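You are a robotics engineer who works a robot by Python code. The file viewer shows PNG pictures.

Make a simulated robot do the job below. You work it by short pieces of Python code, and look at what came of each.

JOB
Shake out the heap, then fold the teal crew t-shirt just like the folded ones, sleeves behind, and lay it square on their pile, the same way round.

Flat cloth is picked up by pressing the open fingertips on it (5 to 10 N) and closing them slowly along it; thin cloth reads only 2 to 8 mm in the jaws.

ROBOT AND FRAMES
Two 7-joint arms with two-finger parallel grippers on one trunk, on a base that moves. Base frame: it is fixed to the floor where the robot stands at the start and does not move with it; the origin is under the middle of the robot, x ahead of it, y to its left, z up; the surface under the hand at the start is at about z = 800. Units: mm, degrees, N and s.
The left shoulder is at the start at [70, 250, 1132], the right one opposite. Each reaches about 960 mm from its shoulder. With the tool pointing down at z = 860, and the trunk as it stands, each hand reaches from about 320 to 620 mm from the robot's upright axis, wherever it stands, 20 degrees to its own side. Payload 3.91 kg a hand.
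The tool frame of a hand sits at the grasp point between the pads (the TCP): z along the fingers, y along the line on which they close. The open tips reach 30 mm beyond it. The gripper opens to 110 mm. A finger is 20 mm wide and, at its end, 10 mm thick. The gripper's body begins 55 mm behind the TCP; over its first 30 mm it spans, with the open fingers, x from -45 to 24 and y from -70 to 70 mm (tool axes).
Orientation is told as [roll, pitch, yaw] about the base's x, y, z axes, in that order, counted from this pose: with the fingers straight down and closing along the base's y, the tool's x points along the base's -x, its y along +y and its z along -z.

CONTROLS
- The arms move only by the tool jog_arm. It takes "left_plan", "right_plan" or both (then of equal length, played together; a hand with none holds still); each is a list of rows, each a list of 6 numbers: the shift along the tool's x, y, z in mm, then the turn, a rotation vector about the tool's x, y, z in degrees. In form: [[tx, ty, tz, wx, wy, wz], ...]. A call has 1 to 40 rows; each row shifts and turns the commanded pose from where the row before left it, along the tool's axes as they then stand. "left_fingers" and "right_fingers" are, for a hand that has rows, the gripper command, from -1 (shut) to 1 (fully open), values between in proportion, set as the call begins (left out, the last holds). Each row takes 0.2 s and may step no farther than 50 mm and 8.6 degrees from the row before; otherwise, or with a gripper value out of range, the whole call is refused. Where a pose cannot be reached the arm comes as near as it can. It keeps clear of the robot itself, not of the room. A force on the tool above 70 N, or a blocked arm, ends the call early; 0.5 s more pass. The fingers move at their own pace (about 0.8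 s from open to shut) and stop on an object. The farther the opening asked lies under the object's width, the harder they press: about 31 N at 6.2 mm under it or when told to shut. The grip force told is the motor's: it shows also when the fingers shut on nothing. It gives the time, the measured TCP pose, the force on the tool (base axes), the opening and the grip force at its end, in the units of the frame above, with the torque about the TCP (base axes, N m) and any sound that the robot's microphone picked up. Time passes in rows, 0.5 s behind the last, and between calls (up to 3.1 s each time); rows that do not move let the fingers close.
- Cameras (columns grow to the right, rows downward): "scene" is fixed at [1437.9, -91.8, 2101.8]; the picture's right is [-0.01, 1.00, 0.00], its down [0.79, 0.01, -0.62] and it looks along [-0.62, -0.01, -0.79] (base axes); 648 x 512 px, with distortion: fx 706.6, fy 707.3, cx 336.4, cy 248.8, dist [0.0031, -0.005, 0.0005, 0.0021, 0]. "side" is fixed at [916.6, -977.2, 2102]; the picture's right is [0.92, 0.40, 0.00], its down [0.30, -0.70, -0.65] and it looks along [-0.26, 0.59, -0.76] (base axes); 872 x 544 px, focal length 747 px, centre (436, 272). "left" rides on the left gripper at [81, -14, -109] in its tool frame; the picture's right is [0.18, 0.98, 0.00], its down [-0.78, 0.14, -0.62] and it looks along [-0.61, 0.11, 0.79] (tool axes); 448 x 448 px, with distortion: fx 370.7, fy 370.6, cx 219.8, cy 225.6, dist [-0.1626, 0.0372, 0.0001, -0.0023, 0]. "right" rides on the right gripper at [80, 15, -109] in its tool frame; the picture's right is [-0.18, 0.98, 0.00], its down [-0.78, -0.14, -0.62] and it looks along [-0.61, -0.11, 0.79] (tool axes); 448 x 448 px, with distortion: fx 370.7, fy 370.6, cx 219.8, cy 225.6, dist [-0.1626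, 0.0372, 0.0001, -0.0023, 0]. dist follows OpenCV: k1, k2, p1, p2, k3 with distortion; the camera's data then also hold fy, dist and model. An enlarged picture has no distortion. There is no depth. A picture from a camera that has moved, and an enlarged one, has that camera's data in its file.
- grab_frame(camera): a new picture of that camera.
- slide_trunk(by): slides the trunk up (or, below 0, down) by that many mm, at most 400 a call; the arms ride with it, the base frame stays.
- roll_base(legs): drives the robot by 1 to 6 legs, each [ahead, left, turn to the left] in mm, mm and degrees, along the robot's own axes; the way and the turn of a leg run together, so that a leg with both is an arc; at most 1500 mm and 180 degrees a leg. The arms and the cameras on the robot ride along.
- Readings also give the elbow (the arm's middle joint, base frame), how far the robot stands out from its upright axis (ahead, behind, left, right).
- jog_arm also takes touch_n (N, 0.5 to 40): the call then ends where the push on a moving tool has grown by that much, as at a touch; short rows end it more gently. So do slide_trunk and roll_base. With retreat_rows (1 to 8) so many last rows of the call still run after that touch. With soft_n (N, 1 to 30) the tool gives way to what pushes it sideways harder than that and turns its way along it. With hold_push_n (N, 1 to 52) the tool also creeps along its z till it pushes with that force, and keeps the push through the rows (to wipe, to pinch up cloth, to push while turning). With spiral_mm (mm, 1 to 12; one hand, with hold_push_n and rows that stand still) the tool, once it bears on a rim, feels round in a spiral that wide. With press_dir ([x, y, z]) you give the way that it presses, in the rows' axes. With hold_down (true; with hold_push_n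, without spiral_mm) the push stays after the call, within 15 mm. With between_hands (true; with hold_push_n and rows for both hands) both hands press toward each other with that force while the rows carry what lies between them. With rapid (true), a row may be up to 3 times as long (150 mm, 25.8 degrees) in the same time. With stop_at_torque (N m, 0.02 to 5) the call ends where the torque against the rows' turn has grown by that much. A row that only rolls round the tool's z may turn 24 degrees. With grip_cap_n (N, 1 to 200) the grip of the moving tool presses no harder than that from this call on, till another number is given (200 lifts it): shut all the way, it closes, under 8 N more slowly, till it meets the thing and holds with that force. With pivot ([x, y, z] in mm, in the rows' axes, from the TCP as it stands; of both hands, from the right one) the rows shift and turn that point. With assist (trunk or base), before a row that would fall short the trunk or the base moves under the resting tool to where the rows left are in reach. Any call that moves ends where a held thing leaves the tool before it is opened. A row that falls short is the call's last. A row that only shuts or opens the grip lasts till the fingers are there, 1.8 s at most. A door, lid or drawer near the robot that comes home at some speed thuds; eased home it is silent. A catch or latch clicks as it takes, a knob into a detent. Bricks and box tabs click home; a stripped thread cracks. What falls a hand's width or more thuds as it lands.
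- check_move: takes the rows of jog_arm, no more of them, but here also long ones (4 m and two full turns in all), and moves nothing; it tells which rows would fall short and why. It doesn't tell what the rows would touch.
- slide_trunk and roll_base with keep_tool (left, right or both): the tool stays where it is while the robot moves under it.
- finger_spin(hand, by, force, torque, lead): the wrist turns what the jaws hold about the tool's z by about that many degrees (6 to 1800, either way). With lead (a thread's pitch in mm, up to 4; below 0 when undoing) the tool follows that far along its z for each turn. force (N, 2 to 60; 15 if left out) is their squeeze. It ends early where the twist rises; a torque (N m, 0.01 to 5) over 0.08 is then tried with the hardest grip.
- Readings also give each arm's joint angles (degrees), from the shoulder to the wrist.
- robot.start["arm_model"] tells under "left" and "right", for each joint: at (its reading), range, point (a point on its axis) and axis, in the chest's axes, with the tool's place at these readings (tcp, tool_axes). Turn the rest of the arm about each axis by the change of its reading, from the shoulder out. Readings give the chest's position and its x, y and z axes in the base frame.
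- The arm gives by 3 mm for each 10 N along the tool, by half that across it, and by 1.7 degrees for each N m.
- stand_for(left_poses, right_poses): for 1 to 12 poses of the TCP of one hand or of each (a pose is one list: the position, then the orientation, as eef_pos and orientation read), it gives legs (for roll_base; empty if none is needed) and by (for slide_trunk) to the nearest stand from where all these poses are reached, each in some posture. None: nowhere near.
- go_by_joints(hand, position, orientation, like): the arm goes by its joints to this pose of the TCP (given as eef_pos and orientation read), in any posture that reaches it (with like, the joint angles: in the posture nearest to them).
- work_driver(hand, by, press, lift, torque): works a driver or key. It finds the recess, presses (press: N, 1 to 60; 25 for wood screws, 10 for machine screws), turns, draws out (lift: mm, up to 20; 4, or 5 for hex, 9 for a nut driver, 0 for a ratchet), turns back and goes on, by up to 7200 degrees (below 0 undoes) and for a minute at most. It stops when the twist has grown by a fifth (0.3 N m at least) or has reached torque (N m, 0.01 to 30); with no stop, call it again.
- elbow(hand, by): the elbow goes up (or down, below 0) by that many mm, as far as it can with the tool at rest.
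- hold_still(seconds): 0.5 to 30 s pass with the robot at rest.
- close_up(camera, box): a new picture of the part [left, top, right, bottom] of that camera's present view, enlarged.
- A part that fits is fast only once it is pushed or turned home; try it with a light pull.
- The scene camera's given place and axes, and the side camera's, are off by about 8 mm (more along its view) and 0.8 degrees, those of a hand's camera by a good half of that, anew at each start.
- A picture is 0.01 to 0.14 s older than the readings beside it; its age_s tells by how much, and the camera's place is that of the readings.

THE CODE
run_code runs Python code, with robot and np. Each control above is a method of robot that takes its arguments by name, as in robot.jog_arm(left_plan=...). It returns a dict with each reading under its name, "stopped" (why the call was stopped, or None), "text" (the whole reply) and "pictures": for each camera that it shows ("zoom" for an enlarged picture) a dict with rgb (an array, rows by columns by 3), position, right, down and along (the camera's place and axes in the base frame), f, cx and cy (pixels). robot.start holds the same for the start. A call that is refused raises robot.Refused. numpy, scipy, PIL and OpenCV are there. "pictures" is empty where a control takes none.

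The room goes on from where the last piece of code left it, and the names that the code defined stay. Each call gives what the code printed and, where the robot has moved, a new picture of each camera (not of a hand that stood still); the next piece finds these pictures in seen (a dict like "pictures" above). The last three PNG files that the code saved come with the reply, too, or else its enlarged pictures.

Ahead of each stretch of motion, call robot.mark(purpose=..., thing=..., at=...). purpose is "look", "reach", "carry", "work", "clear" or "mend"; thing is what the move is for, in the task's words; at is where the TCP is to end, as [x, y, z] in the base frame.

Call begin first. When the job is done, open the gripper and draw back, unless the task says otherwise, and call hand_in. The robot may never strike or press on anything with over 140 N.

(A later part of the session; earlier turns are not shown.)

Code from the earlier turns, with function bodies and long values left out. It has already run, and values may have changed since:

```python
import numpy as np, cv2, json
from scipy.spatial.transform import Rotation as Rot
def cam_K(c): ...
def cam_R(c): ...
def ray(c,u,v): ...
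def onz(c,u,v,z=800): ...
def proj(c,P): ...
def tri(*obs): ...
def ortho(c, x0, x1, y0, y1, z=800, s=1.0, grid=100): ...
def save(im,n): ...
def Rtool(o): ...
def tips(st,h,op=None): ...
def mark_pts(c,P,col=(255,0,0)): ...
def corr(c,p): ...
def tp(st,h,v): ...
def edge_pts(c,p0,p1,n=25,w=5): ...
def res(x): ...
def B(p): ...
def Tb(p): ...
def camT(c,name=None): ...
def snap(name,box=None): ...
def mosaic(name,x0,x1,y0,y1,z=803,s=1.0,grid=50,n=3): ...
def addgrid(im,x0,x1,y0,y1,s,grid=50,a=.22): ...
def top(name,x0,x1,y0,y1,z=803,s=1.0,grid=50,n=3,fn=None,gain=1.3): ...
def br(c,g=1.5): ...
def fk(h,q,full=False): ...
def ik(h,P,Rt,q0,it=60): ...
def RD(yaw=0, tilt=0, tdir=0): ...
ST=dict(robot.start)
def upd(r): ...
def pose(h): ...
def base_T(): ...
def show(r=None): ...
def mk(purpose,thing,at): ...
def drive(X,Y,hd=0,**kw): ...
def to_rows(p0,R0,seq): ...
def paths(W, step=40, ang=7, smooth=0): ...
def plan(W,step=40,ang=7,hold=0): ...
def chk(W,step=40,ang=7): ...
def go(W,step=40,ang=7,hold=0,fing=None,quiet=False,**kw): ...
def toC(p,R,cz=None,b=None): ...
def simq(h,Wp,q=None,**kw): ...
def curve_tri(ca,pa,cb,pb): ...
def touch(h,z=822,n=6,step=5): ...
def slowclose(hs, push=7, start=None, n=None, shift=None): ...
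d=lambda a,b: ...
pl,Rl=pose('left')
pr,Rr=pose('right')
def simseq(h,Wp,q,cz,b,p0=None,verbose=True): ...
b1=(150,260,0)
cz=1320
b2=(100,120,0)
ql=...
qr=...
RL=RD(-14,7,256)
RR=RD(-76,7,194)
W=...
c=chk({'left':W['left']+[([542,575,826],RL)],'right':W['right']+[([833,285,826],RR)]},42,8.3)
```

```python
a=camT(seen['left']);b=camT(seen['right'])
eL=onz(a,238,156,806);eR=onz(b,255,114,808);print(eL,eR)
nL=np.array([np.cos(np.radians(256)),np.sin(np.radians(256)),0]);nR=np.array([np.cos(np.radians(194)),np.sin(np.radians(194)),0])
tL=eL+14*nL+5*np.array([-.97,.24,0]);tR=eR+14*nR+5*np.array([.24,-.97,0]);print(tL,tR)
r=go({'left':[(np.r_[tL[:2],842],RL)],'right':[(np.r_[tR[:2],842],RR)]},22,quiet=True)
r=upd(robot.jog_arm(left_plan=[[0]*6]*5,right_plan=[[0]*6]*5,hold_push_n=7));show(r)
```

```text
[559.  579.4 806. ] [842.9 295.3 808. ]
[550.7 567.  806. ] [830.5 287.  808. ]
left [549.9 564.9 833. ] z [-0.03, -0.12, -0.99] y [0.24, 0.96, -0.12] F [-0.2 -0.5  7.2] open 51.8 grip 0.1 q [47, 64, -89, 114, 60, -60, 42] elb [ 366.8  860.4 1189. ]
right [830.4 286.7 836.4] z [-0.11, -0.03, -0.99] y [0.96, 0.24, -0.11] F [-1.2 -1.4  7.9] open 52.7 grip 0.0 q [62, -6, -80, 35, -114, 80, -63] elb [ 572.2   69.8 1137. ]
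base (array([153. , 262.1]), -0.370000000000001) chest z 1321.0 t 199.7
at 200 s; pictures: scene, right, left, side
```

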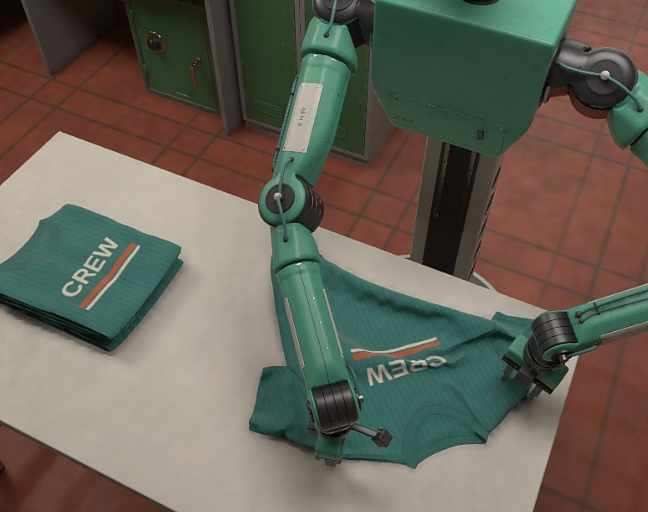

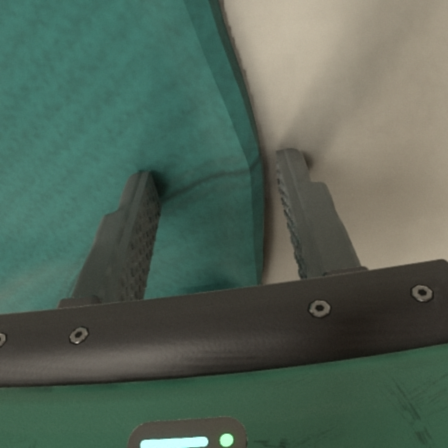

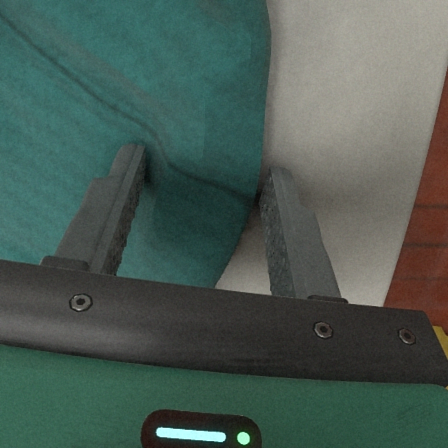

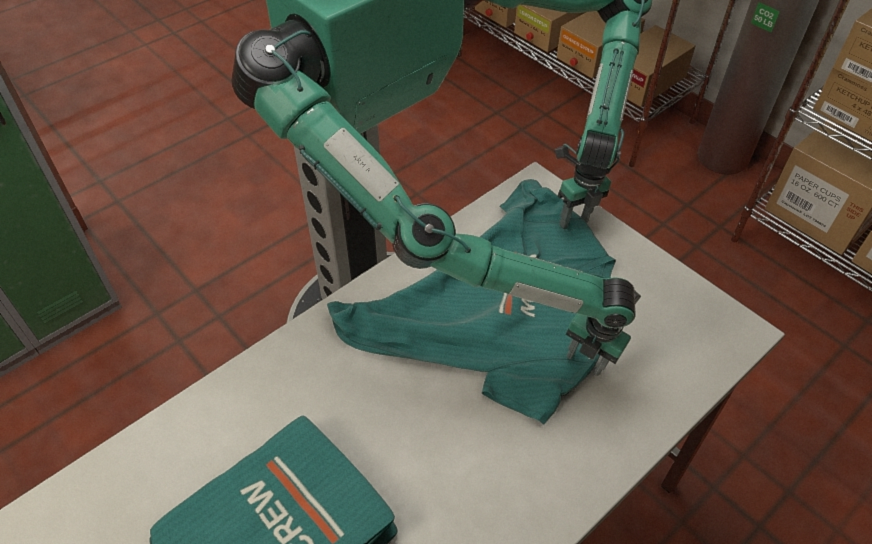

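```python
r=upd(robot.jog_arm(left_plan=[[0]*6]*4,right_plan=[[0]*6]*4,left_fingers=-1,right_fingers=-1,hold_push_n=7));show(r)
a=snap('left',[120,80,320,280]);b=snap('right',[120,80,320,280]);save(np.hstack([br(a,1.7),br(b,1.5)]),'a.png')
```

```text
left [550.4 564.4 830.6] z [-0.03, -0.12, -0.99] y [0.24, 0.96, -0.13] F [-0.3  0.2  6.2] open 4.1 grip 10.9 q [47, 63, -89, 114, 61, -60, 42] elb [ 366.2  859.  1186.9]
right [829.6 286.9 834.5] z [-0.12, -0.03, -0.99] y [0.96, 0.24, -0.12] F [-0.2 -0.4  7.5] open 2.3 grip 31.1 q [62, -6, -79, 34, -114, 80, -64] elb [ 571.6   71.6 1136. ]
base (array([153. , 262.1]), -0.370000000000001) chest z 1320.8 t 205.5
at 206 s; pictures: scene, right, left, side, a.png
```

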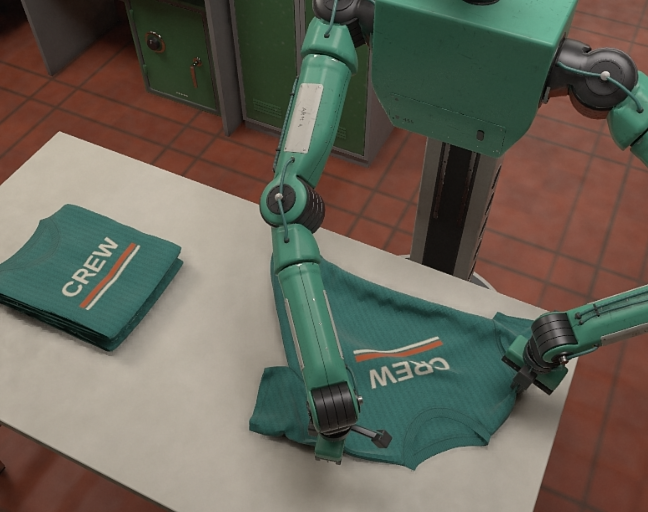

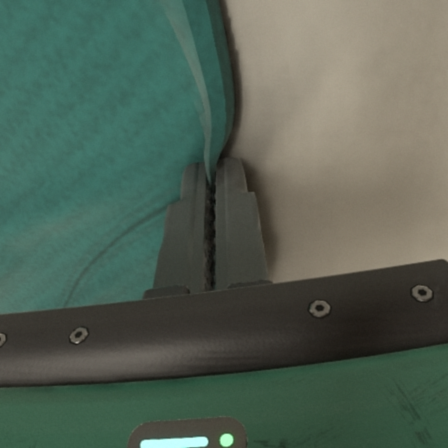

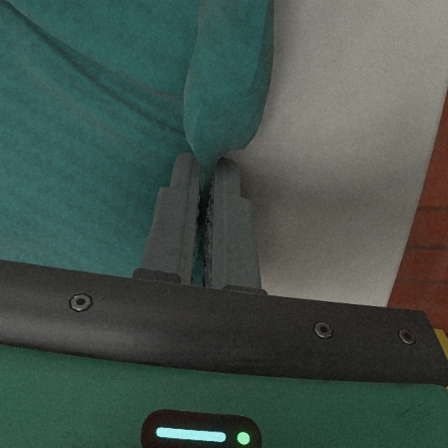

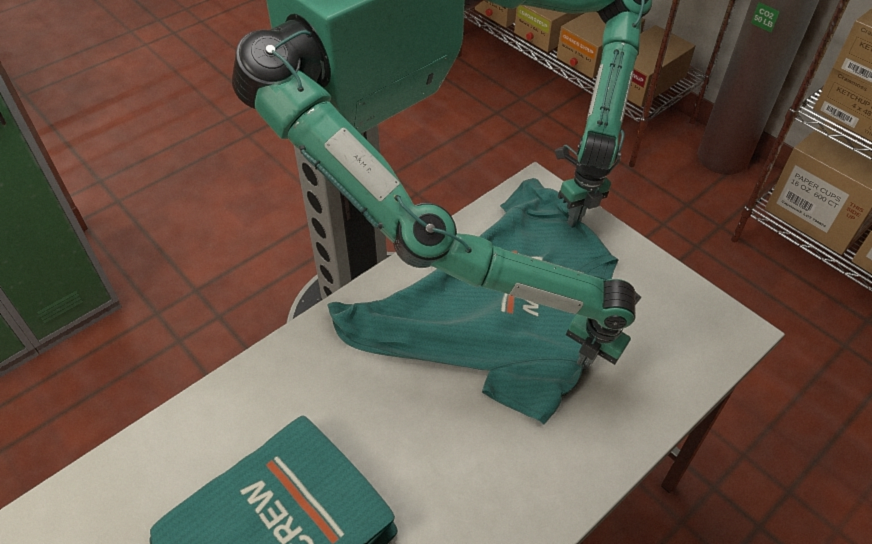

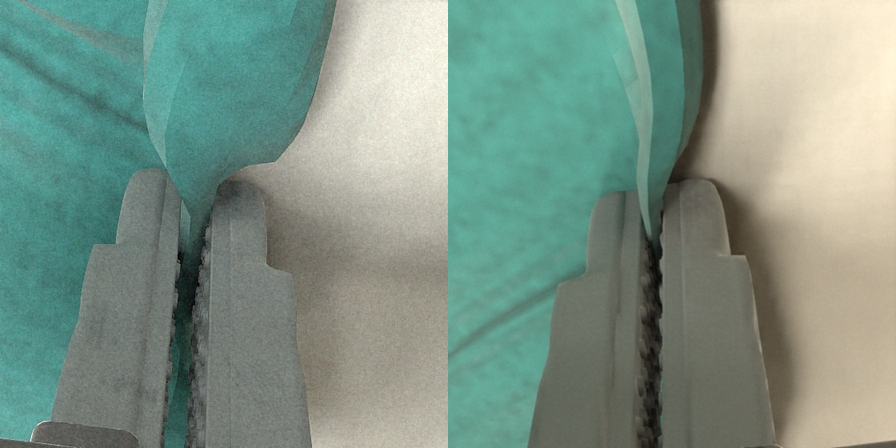

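```python
def retighten(h):
    if ST[h+'_grip_force']<20:
        upd(robot.jog_arm(**{h+'_plan':[[0,0,-1.2,0,0,0]],h+'_fingers':13/55-1}))
        upd(robot.jog_arm(**{h+'_plan':[[0]*6],h+'_fingers':-1}))
    print(h,ST[h+'_opening'],ST[h+'_grip_force'])
retighten('left')
a=snap('left',[120,80,320,280]);save(br(a,1.7),'a.png')
```

```text
left 4.4 7.0
at 211 s; pictures: scene, side, a.png
```

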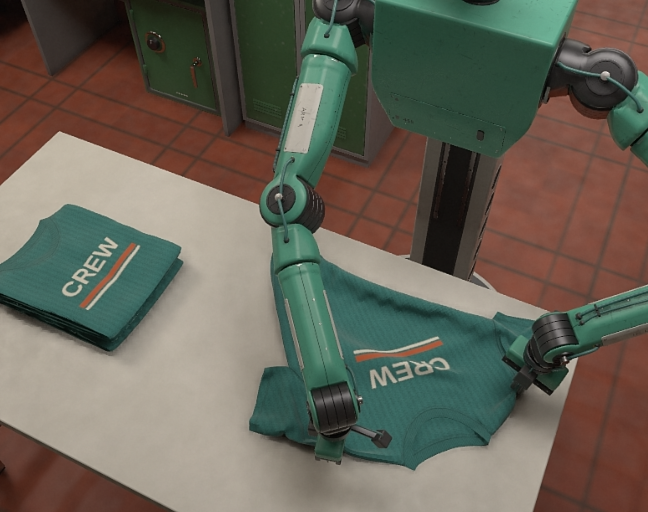

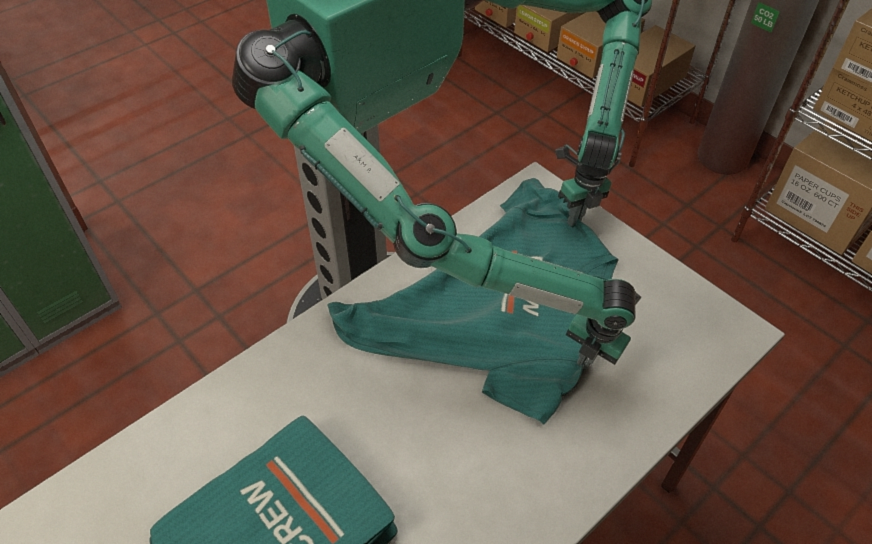

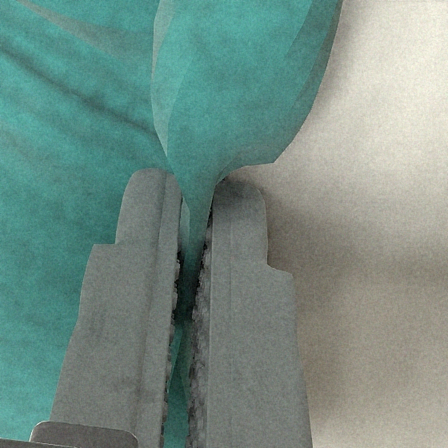

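```python
t0=ST['clock']
upd(robot.jog_arm(left_plan=[[0,0,-0.4,0,0,0]],left_fingers=13/55-1,grip_cap_n=200));print(ST['left_opening'],ST['clock']-t0,ST['left_contact_force'])
upd(robot.jog_arm(left_plan=[[0,0,0.4,0,0,0],[0]*6],left_fingers=-1,grip_cap_n=200));print(ST['left_opening'],ST['left_grip_force'],ST['clock']-t0)
a=snap('left',[120,80,320,280]);save(br(a,1.7),'a.png')
```

```text
13.1 0.5999999999999943 [0.0, -0.8, 3.1]
4.4 5.9 6.0
at 217 s; pictures: scene, side, a.png
```

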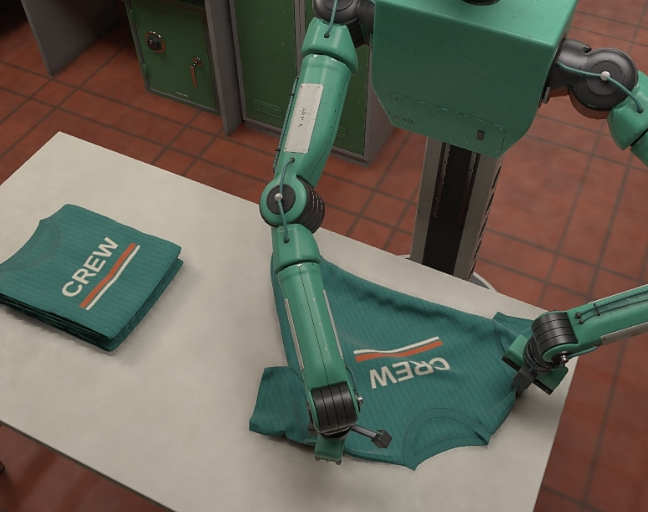

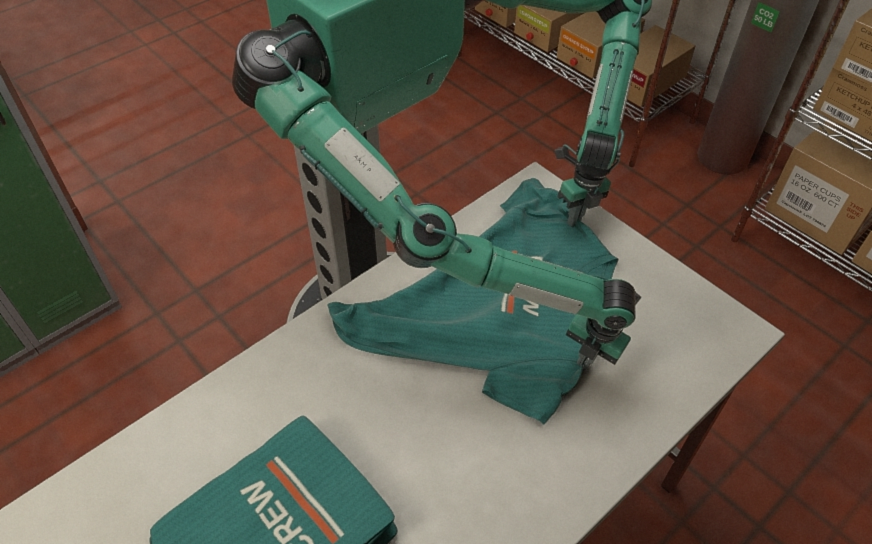

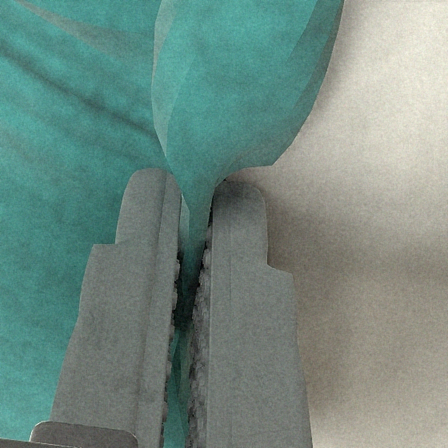

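```python
show()
pl,Rl=pose('left');pr,Rr=pose('right');print('span',np.linalg.norm((pl+Rl[:,2]*25-pr-Rr[:,2]*25)))
W={'left':[([556,556,930],RD(-20,5,256)),([620,500,1150],RD(-50,10,-50)),([700,470,1500],RD(-90,45,-15))],
   'right':[([826,272,930],RD(-76,3,194)),([790,160,1150],RD(-80,10,40)),([700,85,1500],RD(-90,45,15))]}
D=paths(W,35)
print([round(float(np.linalg.norm(a[0]+a[1][:,2]*25-b[0]-b[1][:,2]*25))) for a,b in zip(D['left'],D['right'])])
c=chk(W,35)
```

```text
left [549.9 564.5 830.8] z [-0.03, -0.12, -0.99] y [0.24, 0.96, -0.12] F [ 0.6 -0.3  3. ] open 4.4 grip 5.9 q [47, 64, -89, 114, 60, -60, 42] elb [ 365.7  859.9 1187.2]
right [829.6 286.9 834.5] z [-0.12, -0.03, -0.99] y [0.96, 0.24, -0.12] F [-0.3 -0.   7.7] open 2.3 grip 31.3 q [62, -6, -79, 34, -114, 80, -63] elb [ 571.6   71.6 1136. ]
base (array([153. , 262.1]), -0.370000000000001) chest z 1321.0 t 217.4
span 390.81261754381615
[391, 390, 390, 386, 383, 381, 379, 377, 376, 375, 375, 372, 369, 367, 366, 366, 366, 367, 368, 370, 373, 376]
rows 22
every row is in reach
at 217 s; pictures: scene, side
```

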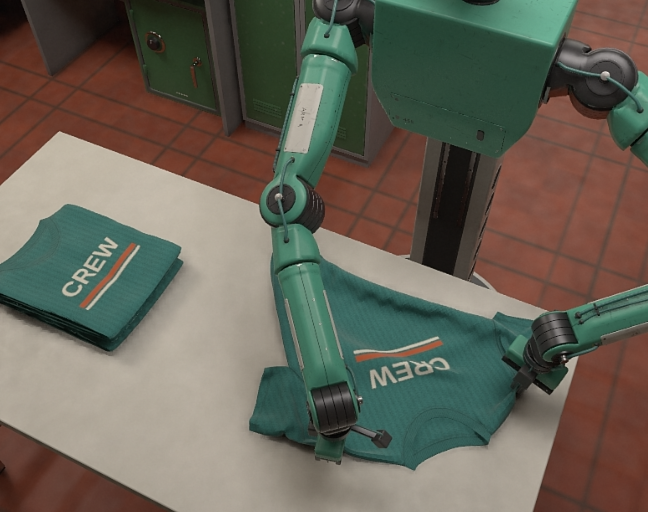

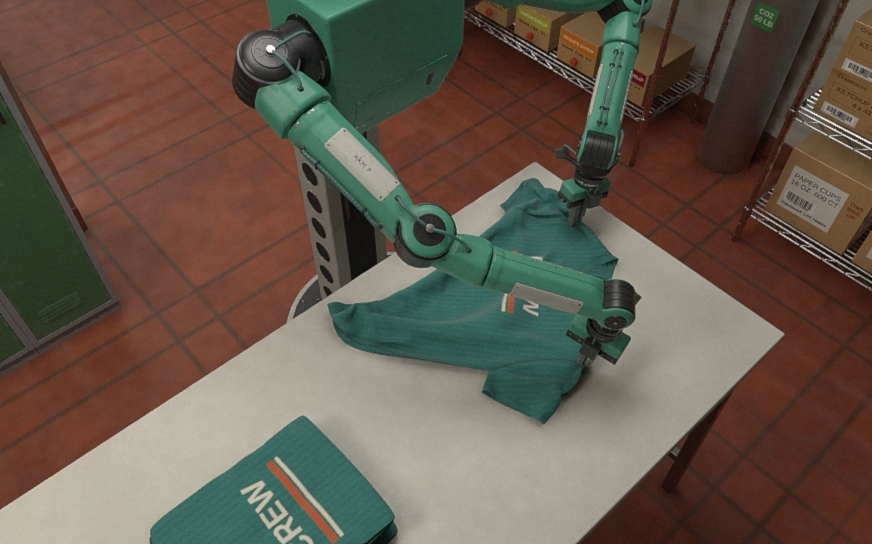

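```python
W['left'][2]=([700,478,1500],RD(-90,45,-15));W['right'][2]=([700,77,1500],RD(-90,45,15))
W['left'][1]=([618,506,1150],RD(-50,10,-50));W['right'][1]=([792,154,1150],RD(-80,10,40))
mk('work','teal t-shirt: lift by the shoulders and shake out',[700,478,1500])
r=go(W,[25,35,35],hold=3)
```

```text
left [ 703.8  477.9 1497.4] z [0.68, -0.18, -0.71] y [0.73, 0.08, 0.68] F [ 0.2 -0.1 -1. ] open 4.4 grip 5.9 q [107, 48, -58, 112, 83, -98, -28] elb [ 486.5  796.5 1412.9]
right [ 697.7   79.1 1497.4] z [0.69, 0.18, -0.71] y [0.72, -0.07, 0.69] F [-0.2 -0.3 -1.9] open 2.5 grip 31.2 q [104, 42, -54, 112, -100, 102, -24] elb [ 515.7 -247.  1409. ]
base (array([153. , 262.1]), -0.370000000000001) chest z 1321.5 t 223.3
at 224 s; pictures: scene, right, left, side
```

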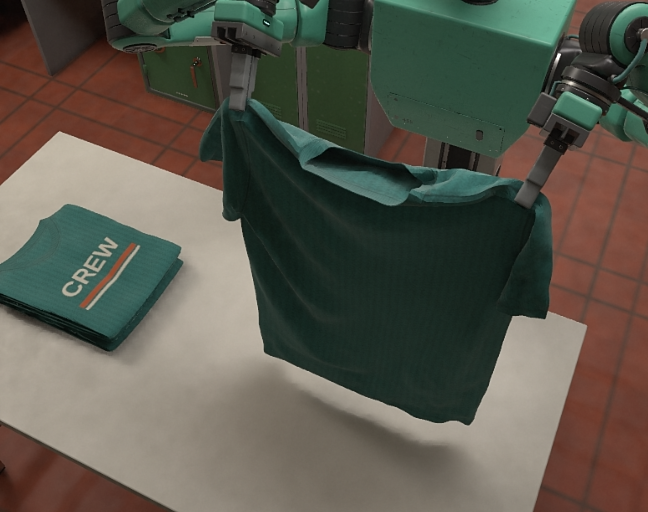

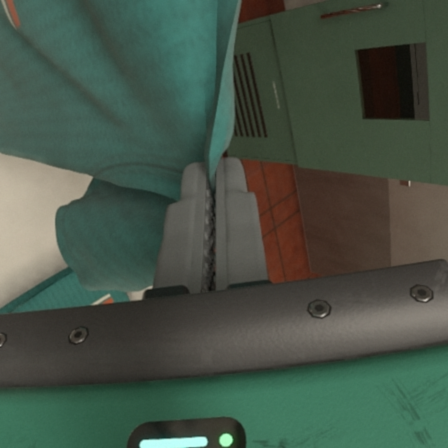

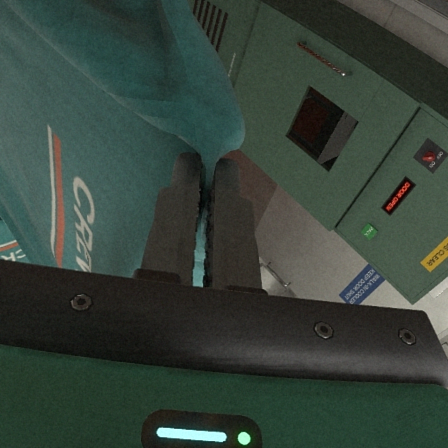

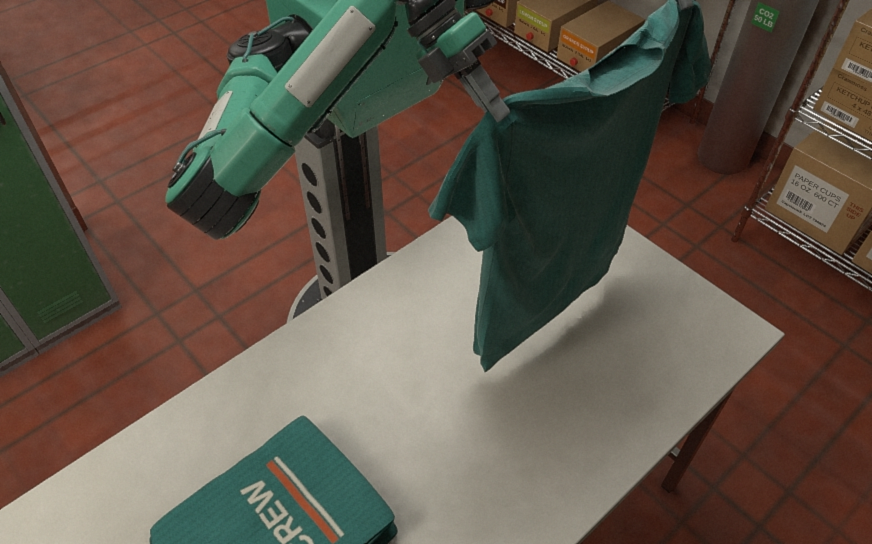

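```python
show()
SC=snap('scene');SD=snap('side')
print('hem W',tri((SC,265,352),(SD,486,371)),'hem C',tri((SC,470,424),(SD,622,243)))
A1=snap('scene',[190,80,570,440]);A2=snap('side',[420,0,740,390])
save(br(A1,2.2),'a.png');save(br(A2,2.1),'b.png')
```

```text
left [ 703.8  477.9 1497.4] z [0.68, -0.18, -0.71] y [0.73, 0.08, 0.68] F [ 0.2 -0.1 -1. ] open 4.4 grip 5.9 q [107, 48, -58, 112, 83, -98, -28] elb [ 486.5  796.5 1412.9]
right [ 697.7   79.1 1497.4] z [0.69, 0.18, -0.71] y [0.72, -0.07, 0.69] F [-0.2 -0.3 -1.9] open 2.5 grip 31.2 q [104, 42, -54, 112, -100, 102, -24] elb [ 515.7 -247.  1409. ]
base (array([153. , 262.1]), -0.370000000000001) chest z 1321.5 t 223.3
hem W (array([733.5,  83.3, 873.9]), [0.1, 0.1]) hem C (array([719.2, 502.2, 914.8]), [4.2, 4.2])
at 227 s; pictures: a.png, b.png
```

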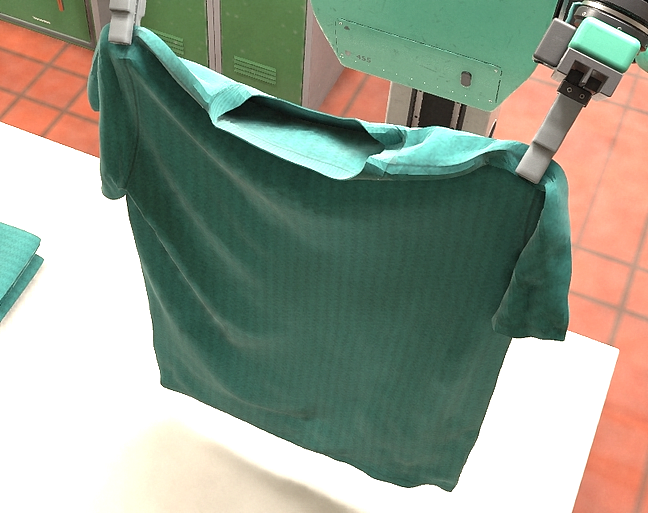

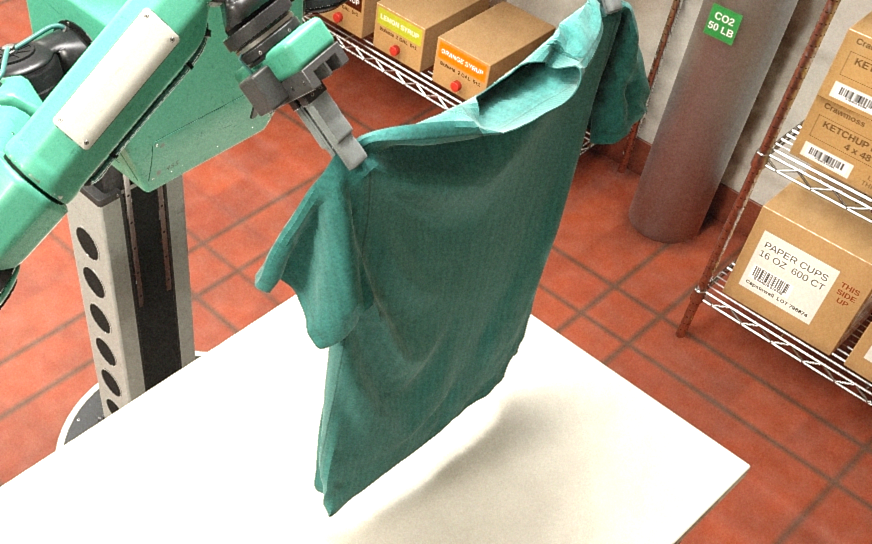

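```python
pl,Rl=pose('left');pr,Rr=pose('right')
offs=[[0,0,30],[-25,0,90],[25,0,0],[-25,0,90],[25,0,0],[0,0,40],[0,0,25]]
sl=[(pl+np.array(d,float)+[0,5,0],Rl) for d in offs];sr=[(pr+np.array(d,float)+[0,-5,0],Rr) for d in offs]
pa=dict(left_plan=to_rows(pl,Rl,sl)+[[0]*6]*3,right_plan=to_rows(pr,Rr,sr)+[[0]*6]*3)
t=robot.check_move(**pa)['text'];print(t)
if 'every row' in t:
    r=upd(robot.jog_arm(**pa,rapid=True));show(r)
    if not r['stopped']:
        mk('work','teal t-shirt: lay it flat, face down',[650,340,1522])
        r=drive(100,120,0);show(r)
```

```text
every row is in reach
left [ 703.3  483.  1522.8] z [0.68, -0.18, -0.71] y [0.73, 0.07, 0.68] F [ 0.3 -0.5 -1.3] open 4.4 grip 6.6 q [113, 48, -62, 108, 86, -97, -30] elb [ 474.4  798.8 1436.9]
right [ 697.4   74.7 1522.6] z [0.69, 0.18, -0.71] y [0.72, -0.07, 0.69] F [-0.3 -0.3 -2.1] open 2.5 grip 31.0 q [115, 45, -64, 109, -94, 96, -25] elb [ 486.3 -259.3 1454. ]
base (array([153. , 262.1]), -0.370000000000001) chest z 1320.8 t 229.8
left [ 649.1  343.8 1522.9] z [0.68, -0.18, -0.71] y [0.73, 0.08, 0.68] F [ 0.3 -0.3 -1.1] open 4.4 grip 6.1 q [113, 48, -62, 108, 86, -97, -30] elb [ 418.7  658.6 1437.2]
right [ 645.8  -64.1 1522.8] z [0.68, 0.19, -0.71] y [0.72, -0.07, 0.69] F [-0.4 -0.3 -2. ] open 2.5 grip 31.2 q [115, 45, -64, 109, -94, 96, -25] elb [ 436.9 -398.8 1454. ]
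base (array([ 98.4, 117.2]), 0.4299999999999997) chest z 1320.7 t 232.1
at 232 s; pictures: scene, right, left, side
```

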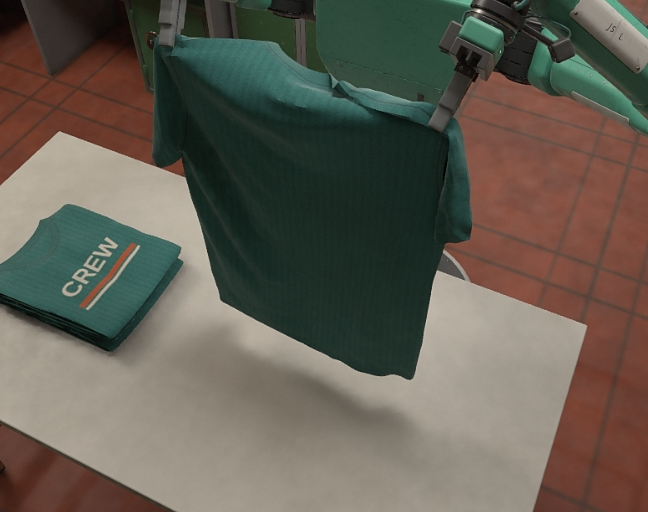

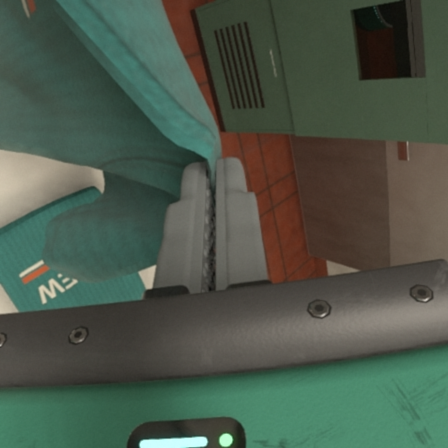

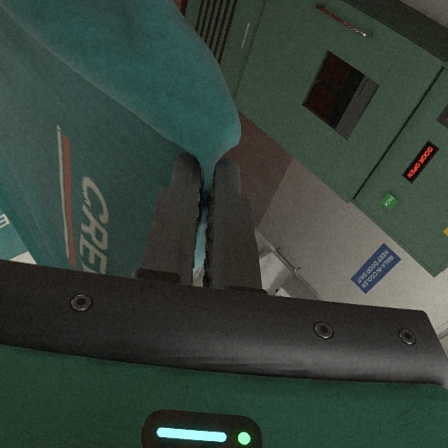

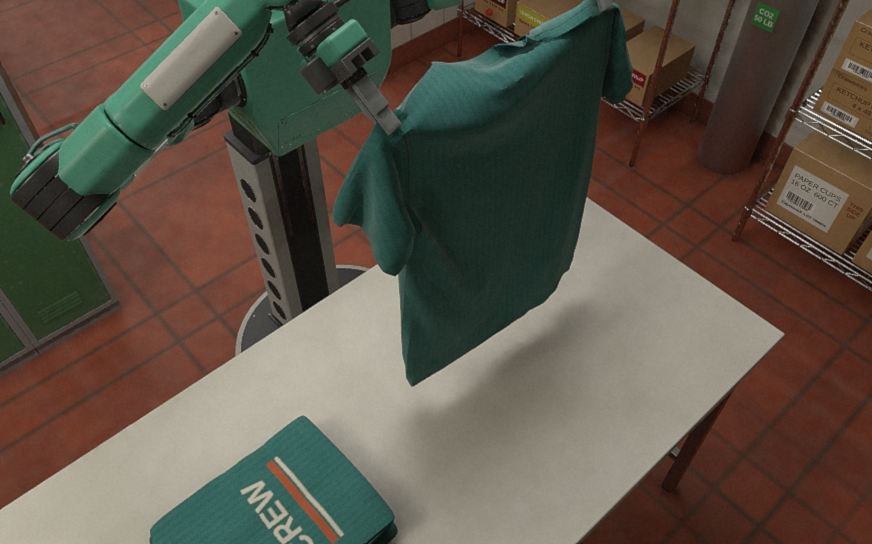

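```python
def tipW(tips,Rs,d=25): return [(np.array(t,float)-R[:,2]*d,R) for t,R in zip(tips,Rs)]
def pair(cs,span=396):
    L=[];Rr=[]
    for x,y,z,ph in cs:
        e=np.array([np.cos(np.radians(ph)),np.sin(np.radians(ph)),0])*span/2;c=np.array([x,y,z],float);L.append(c+e);Rr.append(c-e)
    return L,Rr
cs=[(680,65,1505,60),(685,-35,1495,30),(685,-115,1465,0),(682,-65,1390,0),(680,140,1180,0),(680,325,965,0)]
tl,tr=pair(cs,398)
RLs=[RD(-120,50,-25),RD(-150,53,-33),RD(-180,55,-35),RD(-180,50,-35),RD(-180,30,-30),RD(-182,14,-20)]
RRs=[RD(-120,50,40),RD(-150,52,60),RD(-180,50,75),RD(-180,42,78),RD(-180,15,80),RD(-178,0,0)]
W={'left':tipW(tl,RLs),'right':tipW(tr,RRs)}
D=paths(W,38,8.3)
print([round(float(np.linalg.norm(a[0]+a[1][:,2]*25-b[0]-b[1][:,2]*25))) for a,b in zip(D['left'],D['right'])])
for h in W: simq(h,W[h])
c=chk(W,38,8.3)
```

```text
[392, 387, 385, 387, 391, 398, 390, 385, 385, 390, 398, 389, 385, 385, 389, 398, 398, 398, 398, 398, 398, 398, 398, 398, 398, 398, 398, 398, 398, 398, 398, 398, 398, 398, 398]
left [  77.5   27.   -90.4   61.8   79.1  -66.1 -145.8]
right [  83.8  -12.1 -106.    90.6  -96.3   75.4  102.8]
rows 35
every row is in reach
at 236 s; pictures: scene, side
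```

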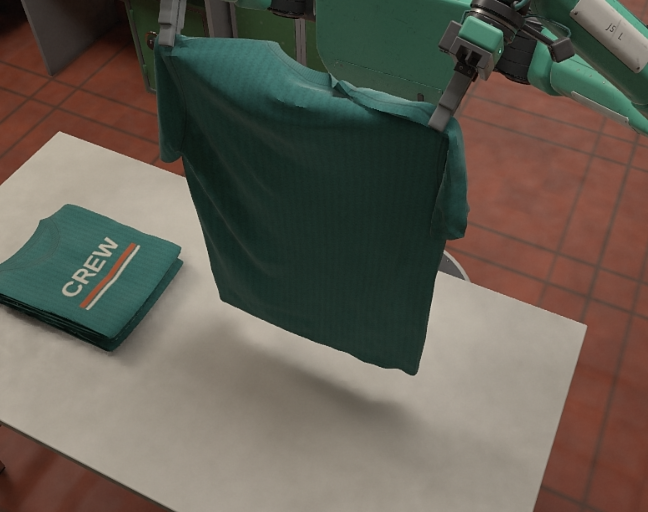

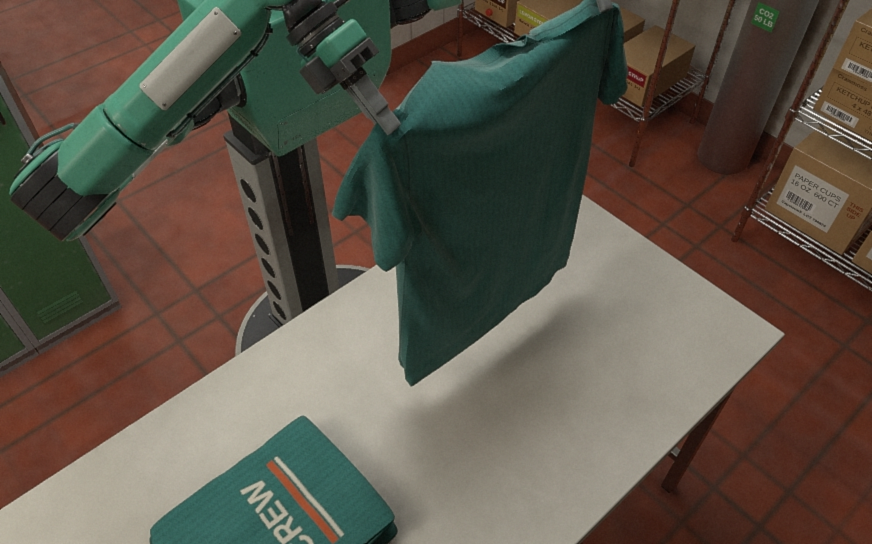

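```python
cs[2]=(685,-110,1485,0)
tl,tr=pair(cs,398)
W={'left':tipW(tl,RLs),'right':tipW(tr,RRs)}
mk('work','teal t-shirt: lay it flat, face down',W['left'][5][0])
r=go({h:W[h][:3] for h in W},[38,34,26],8.3,hold=2)
```

```text
left [ 867.8  -97.7 1499.3] z [0.67, -0.47, -0.58] y [-0.2, -0.86, 0.47] F [-0.8  0.3 -1.2] open 4.4 grip 6.7 q [111, -13, -72, 39, 74, -62, -124] elb [ 525.7  261.7 1463. ]
right [ 481.6 -128.1 1500.1] z [0.2, 0.74, -0.65] y [0.09, -0.67, -0.74] F [1.4 0.4 0.9] open 2.5 grip 30.8 q [107, 71, -53, 119, -44, 82, 67] elb [ 306.9 -503.9 1374.1]
base (array([ 98.4, 117.4]), 0.4299999999999997) chest z 1320.4 t 240.1
at 240 s; pictures: scene, right, left, side
```

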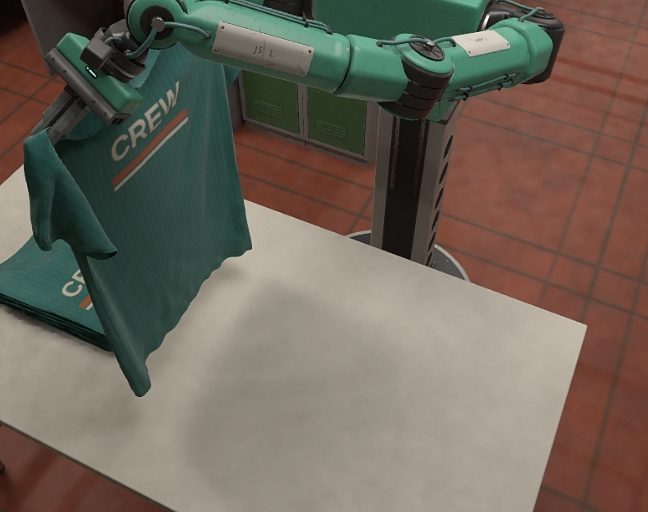

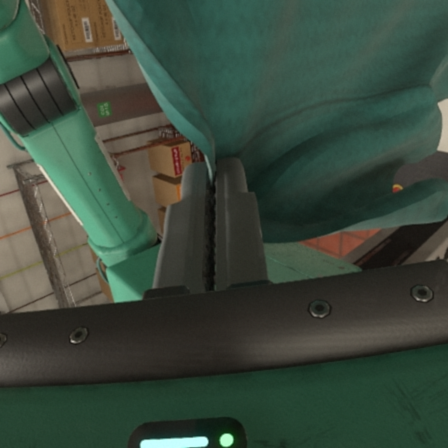

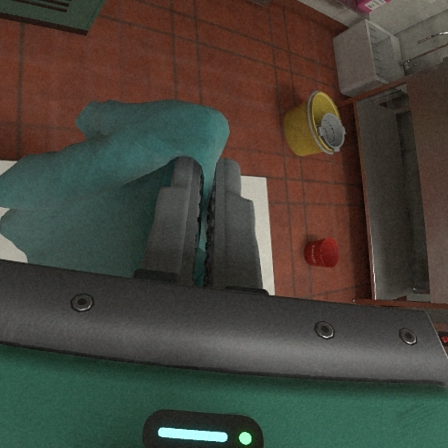

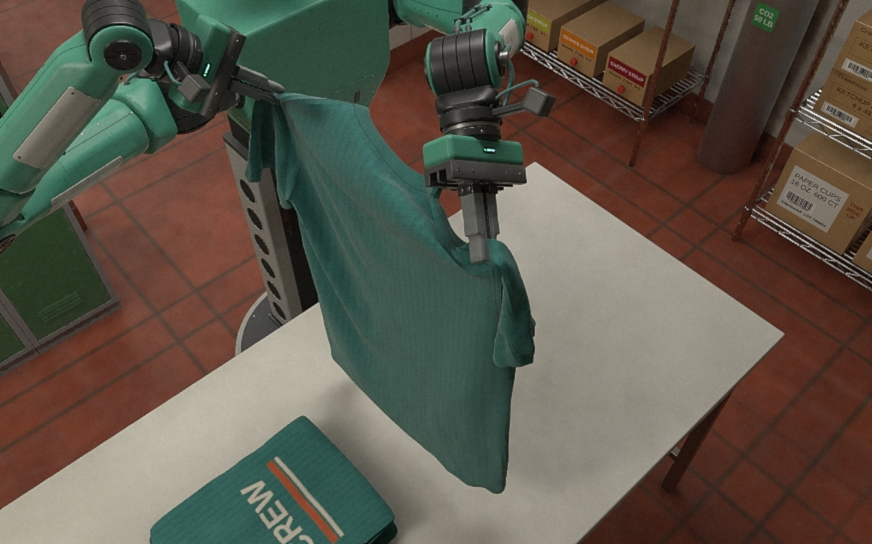

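```python
r=go({h:W[h][3:] for h in W},32,8.3,hold=1)
```

```text
left [874.1 327.3 990.2] z [0.23, -0.08, -0.97] y [-0.04, -1.0, 0.07] F [-0.4 -0.4 -0.9] open 4.4 grip 6.2 q [78, 28, -90, 64, 78, -66, -144] elb [ 519.8  542.2 1244.2]
right [482.8 327.5 992.8] z [-0.0, 0.01, -1.0] y [0.03, -1.0, -0.01] F [ 0.6 -0.1  0.4] open 2.5 grip 31.0 q [84, -12, -106, 92, -96, 75, 104] elb [ 555.3  -25.1 1278.1]
base (array([ 98.4, 117.4]), 0.4299999999999997) chest z 1319.6 t 248.8
at 249 s; pictures: scene, right, left, side
```

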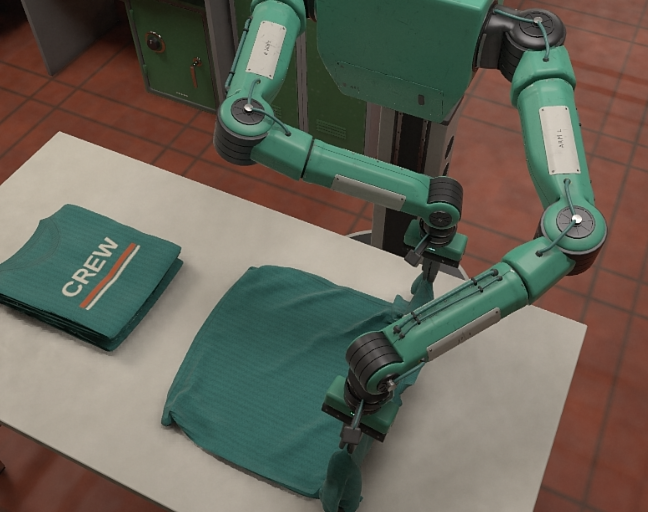

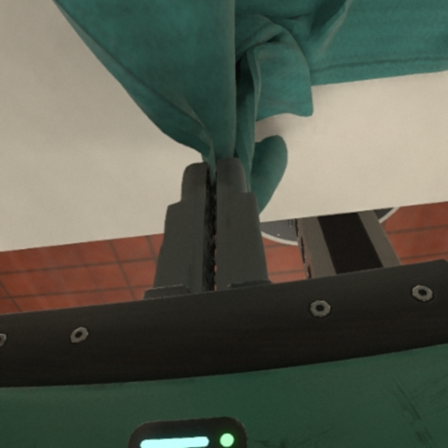

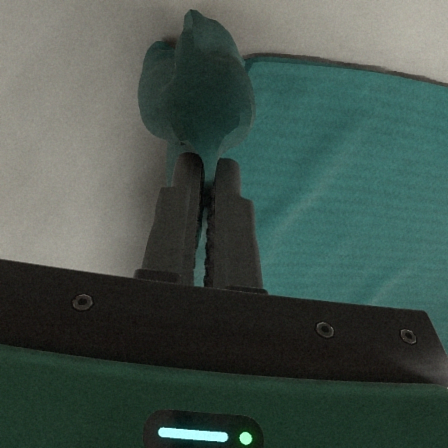

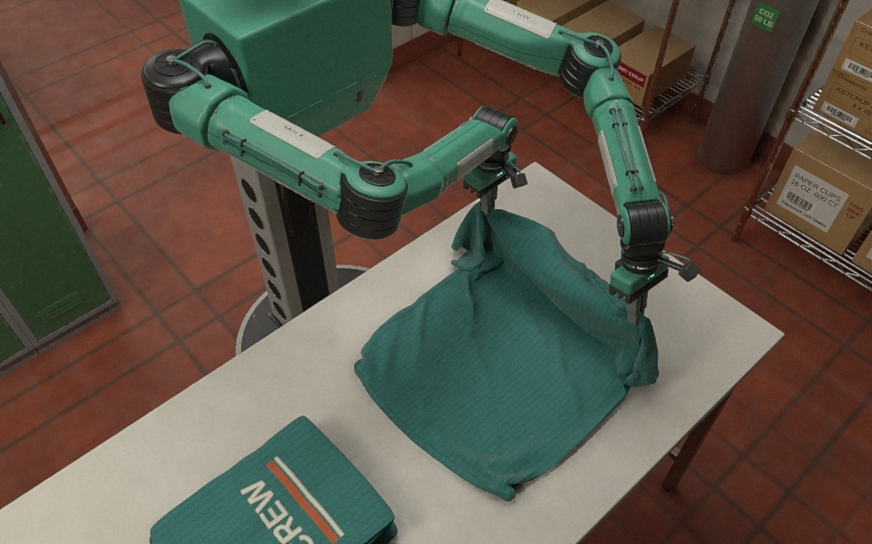

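```python
mk('work','teal t-shirt: lay it flat, face down',[874,492,990])
r=drive(100,285,0);show(r)
A1=snap('scene',[380,280,580,512]);A2=snap('side',[460,110,780,370])
save(br(A1,2.0),'a.png');save(br(A2,2.0),'b.png')
```

```text
left [877.6 495.6 990. ] z [0.23, -0.08, -0.97] y [-0.04, -1.0, 0.07] F [-0.7 -0.3 -1.1] open 4.4 grip 6.3 q [78, 28, -90, 64, 78, -66, -144] elb [ 525.2  712.1 1244. ]
right [485.7 498.  992.5] z [0.0, 0.0, -1.0] y [0.02, -1.0, -0.0] F [ 0.5 -0.2  0.5] open 2.5 grip 31.1 q [85, -12, -106, 92, -96, 76, 104] elb [ 555.5  144.8 1278.1]
base (array([102.1, 292. ]), 0.030000000000001137) chest z 1320.1 t 252.3
at 254 s; pictures: scene, right, left, side, a.png, b.png
```

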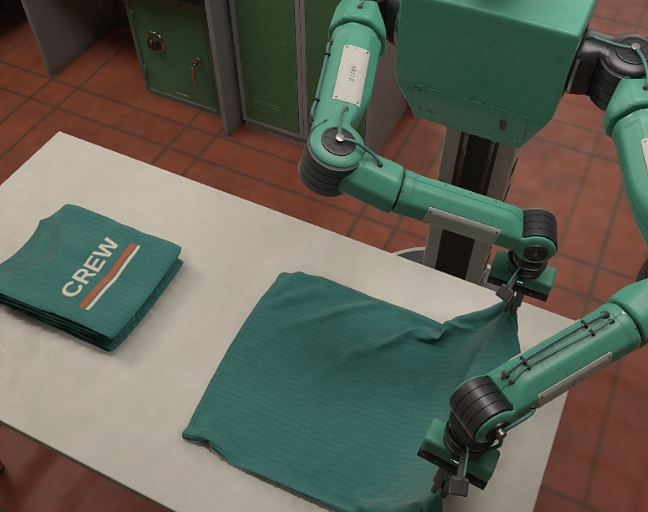

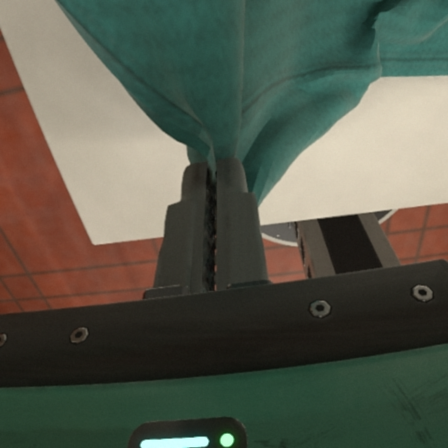

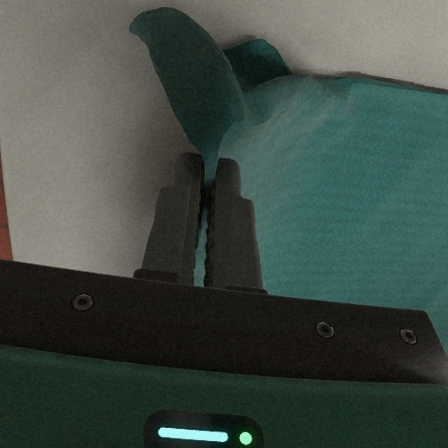

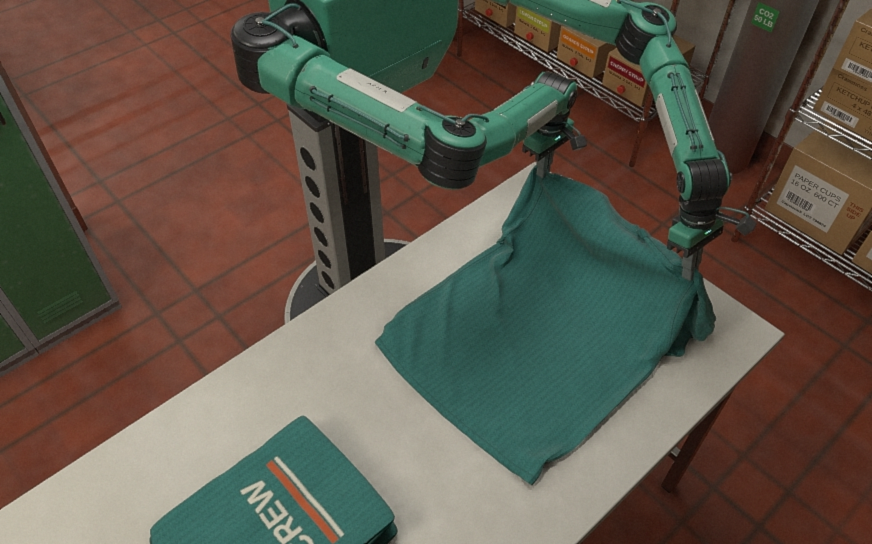

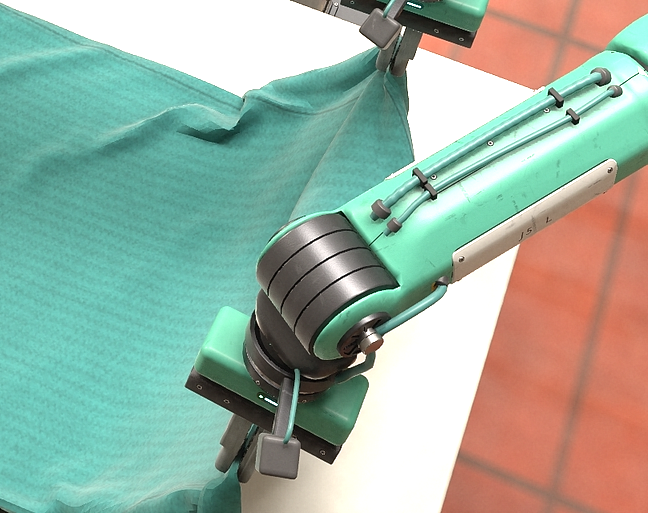

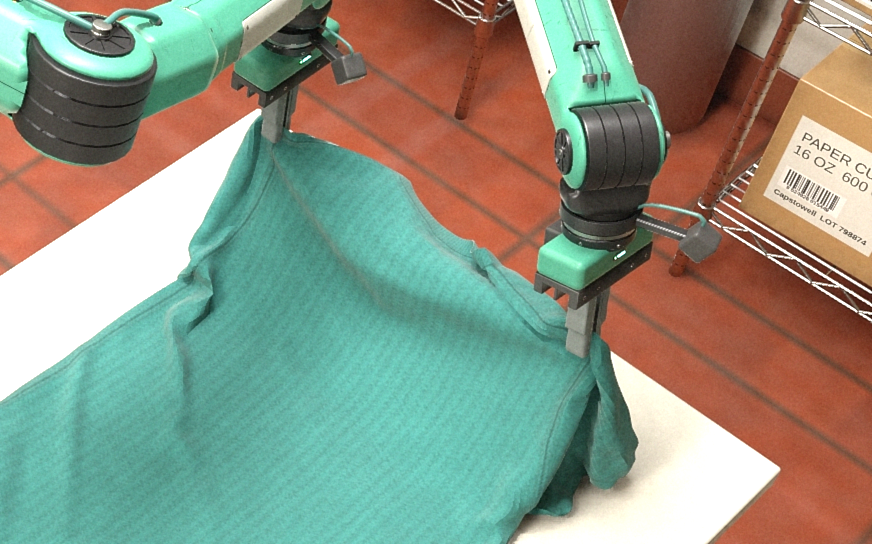

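```python
b=snap('right',[200,20,420,240]);save(br(b,1.8),'a.png')
pl,Rl=pose('left');pr,Rr=pose('right');tl0=pl+25*Rl[:,2];tr0=pr+25*Rr[:,2];print(tl0,tr0)
W={'left':tipW([tl0+[0,0,25]],[RD(-182,25,-10)]),'right':tipW([tr0+[0,0,25]],[RD(-180,42,175)])}
simq('right',W['right'])
c=chk(W,20,7)
if 'every row' in c['text']:
    r=go(W,20,7,hold=2)
    A1=snap('scene',[400,250,580,400]);A2=snap('side',[440,120,640,290]);save(br(A1,2.0),'b.png');save(br(A2,2.0),'c.png')
```

```text
[883.4 493.5 965.8] [485.8 498.1 967.5]
right [ 72.   -9.4 -93.3  68.7 -64.5  88.8  76.5]
rows 7
every row is in reach
left [ 872.5  494.8 1013.2] z [0.42, -0.08, -0.91] y [-0.05, -1.0, 0.06] F [-1.2 -0.2 -1.3] open 4.4 grip 6.5 q [78, 33, -91, 76, 67, -60, -133] elb [ 509.8  743.3 1251.1]
right [ 503.   496.5 1011.6] z [-0.66, 0.06, -0.75] y [-0.02, -1.0, -0.06] F [ 1.1 -0.   0.9] open 2.5 grip 30.5 q [72, -9, -93, 70, -65, 88, 77] elb [ 543.9  123.9 1200. ]
base (array([102.1, 291.9]), 0.030000000000001137) chest z 1320.1 t 257.0
at 258 s; pictures: scene, right, left, side, a.png, b.png, c.png
```

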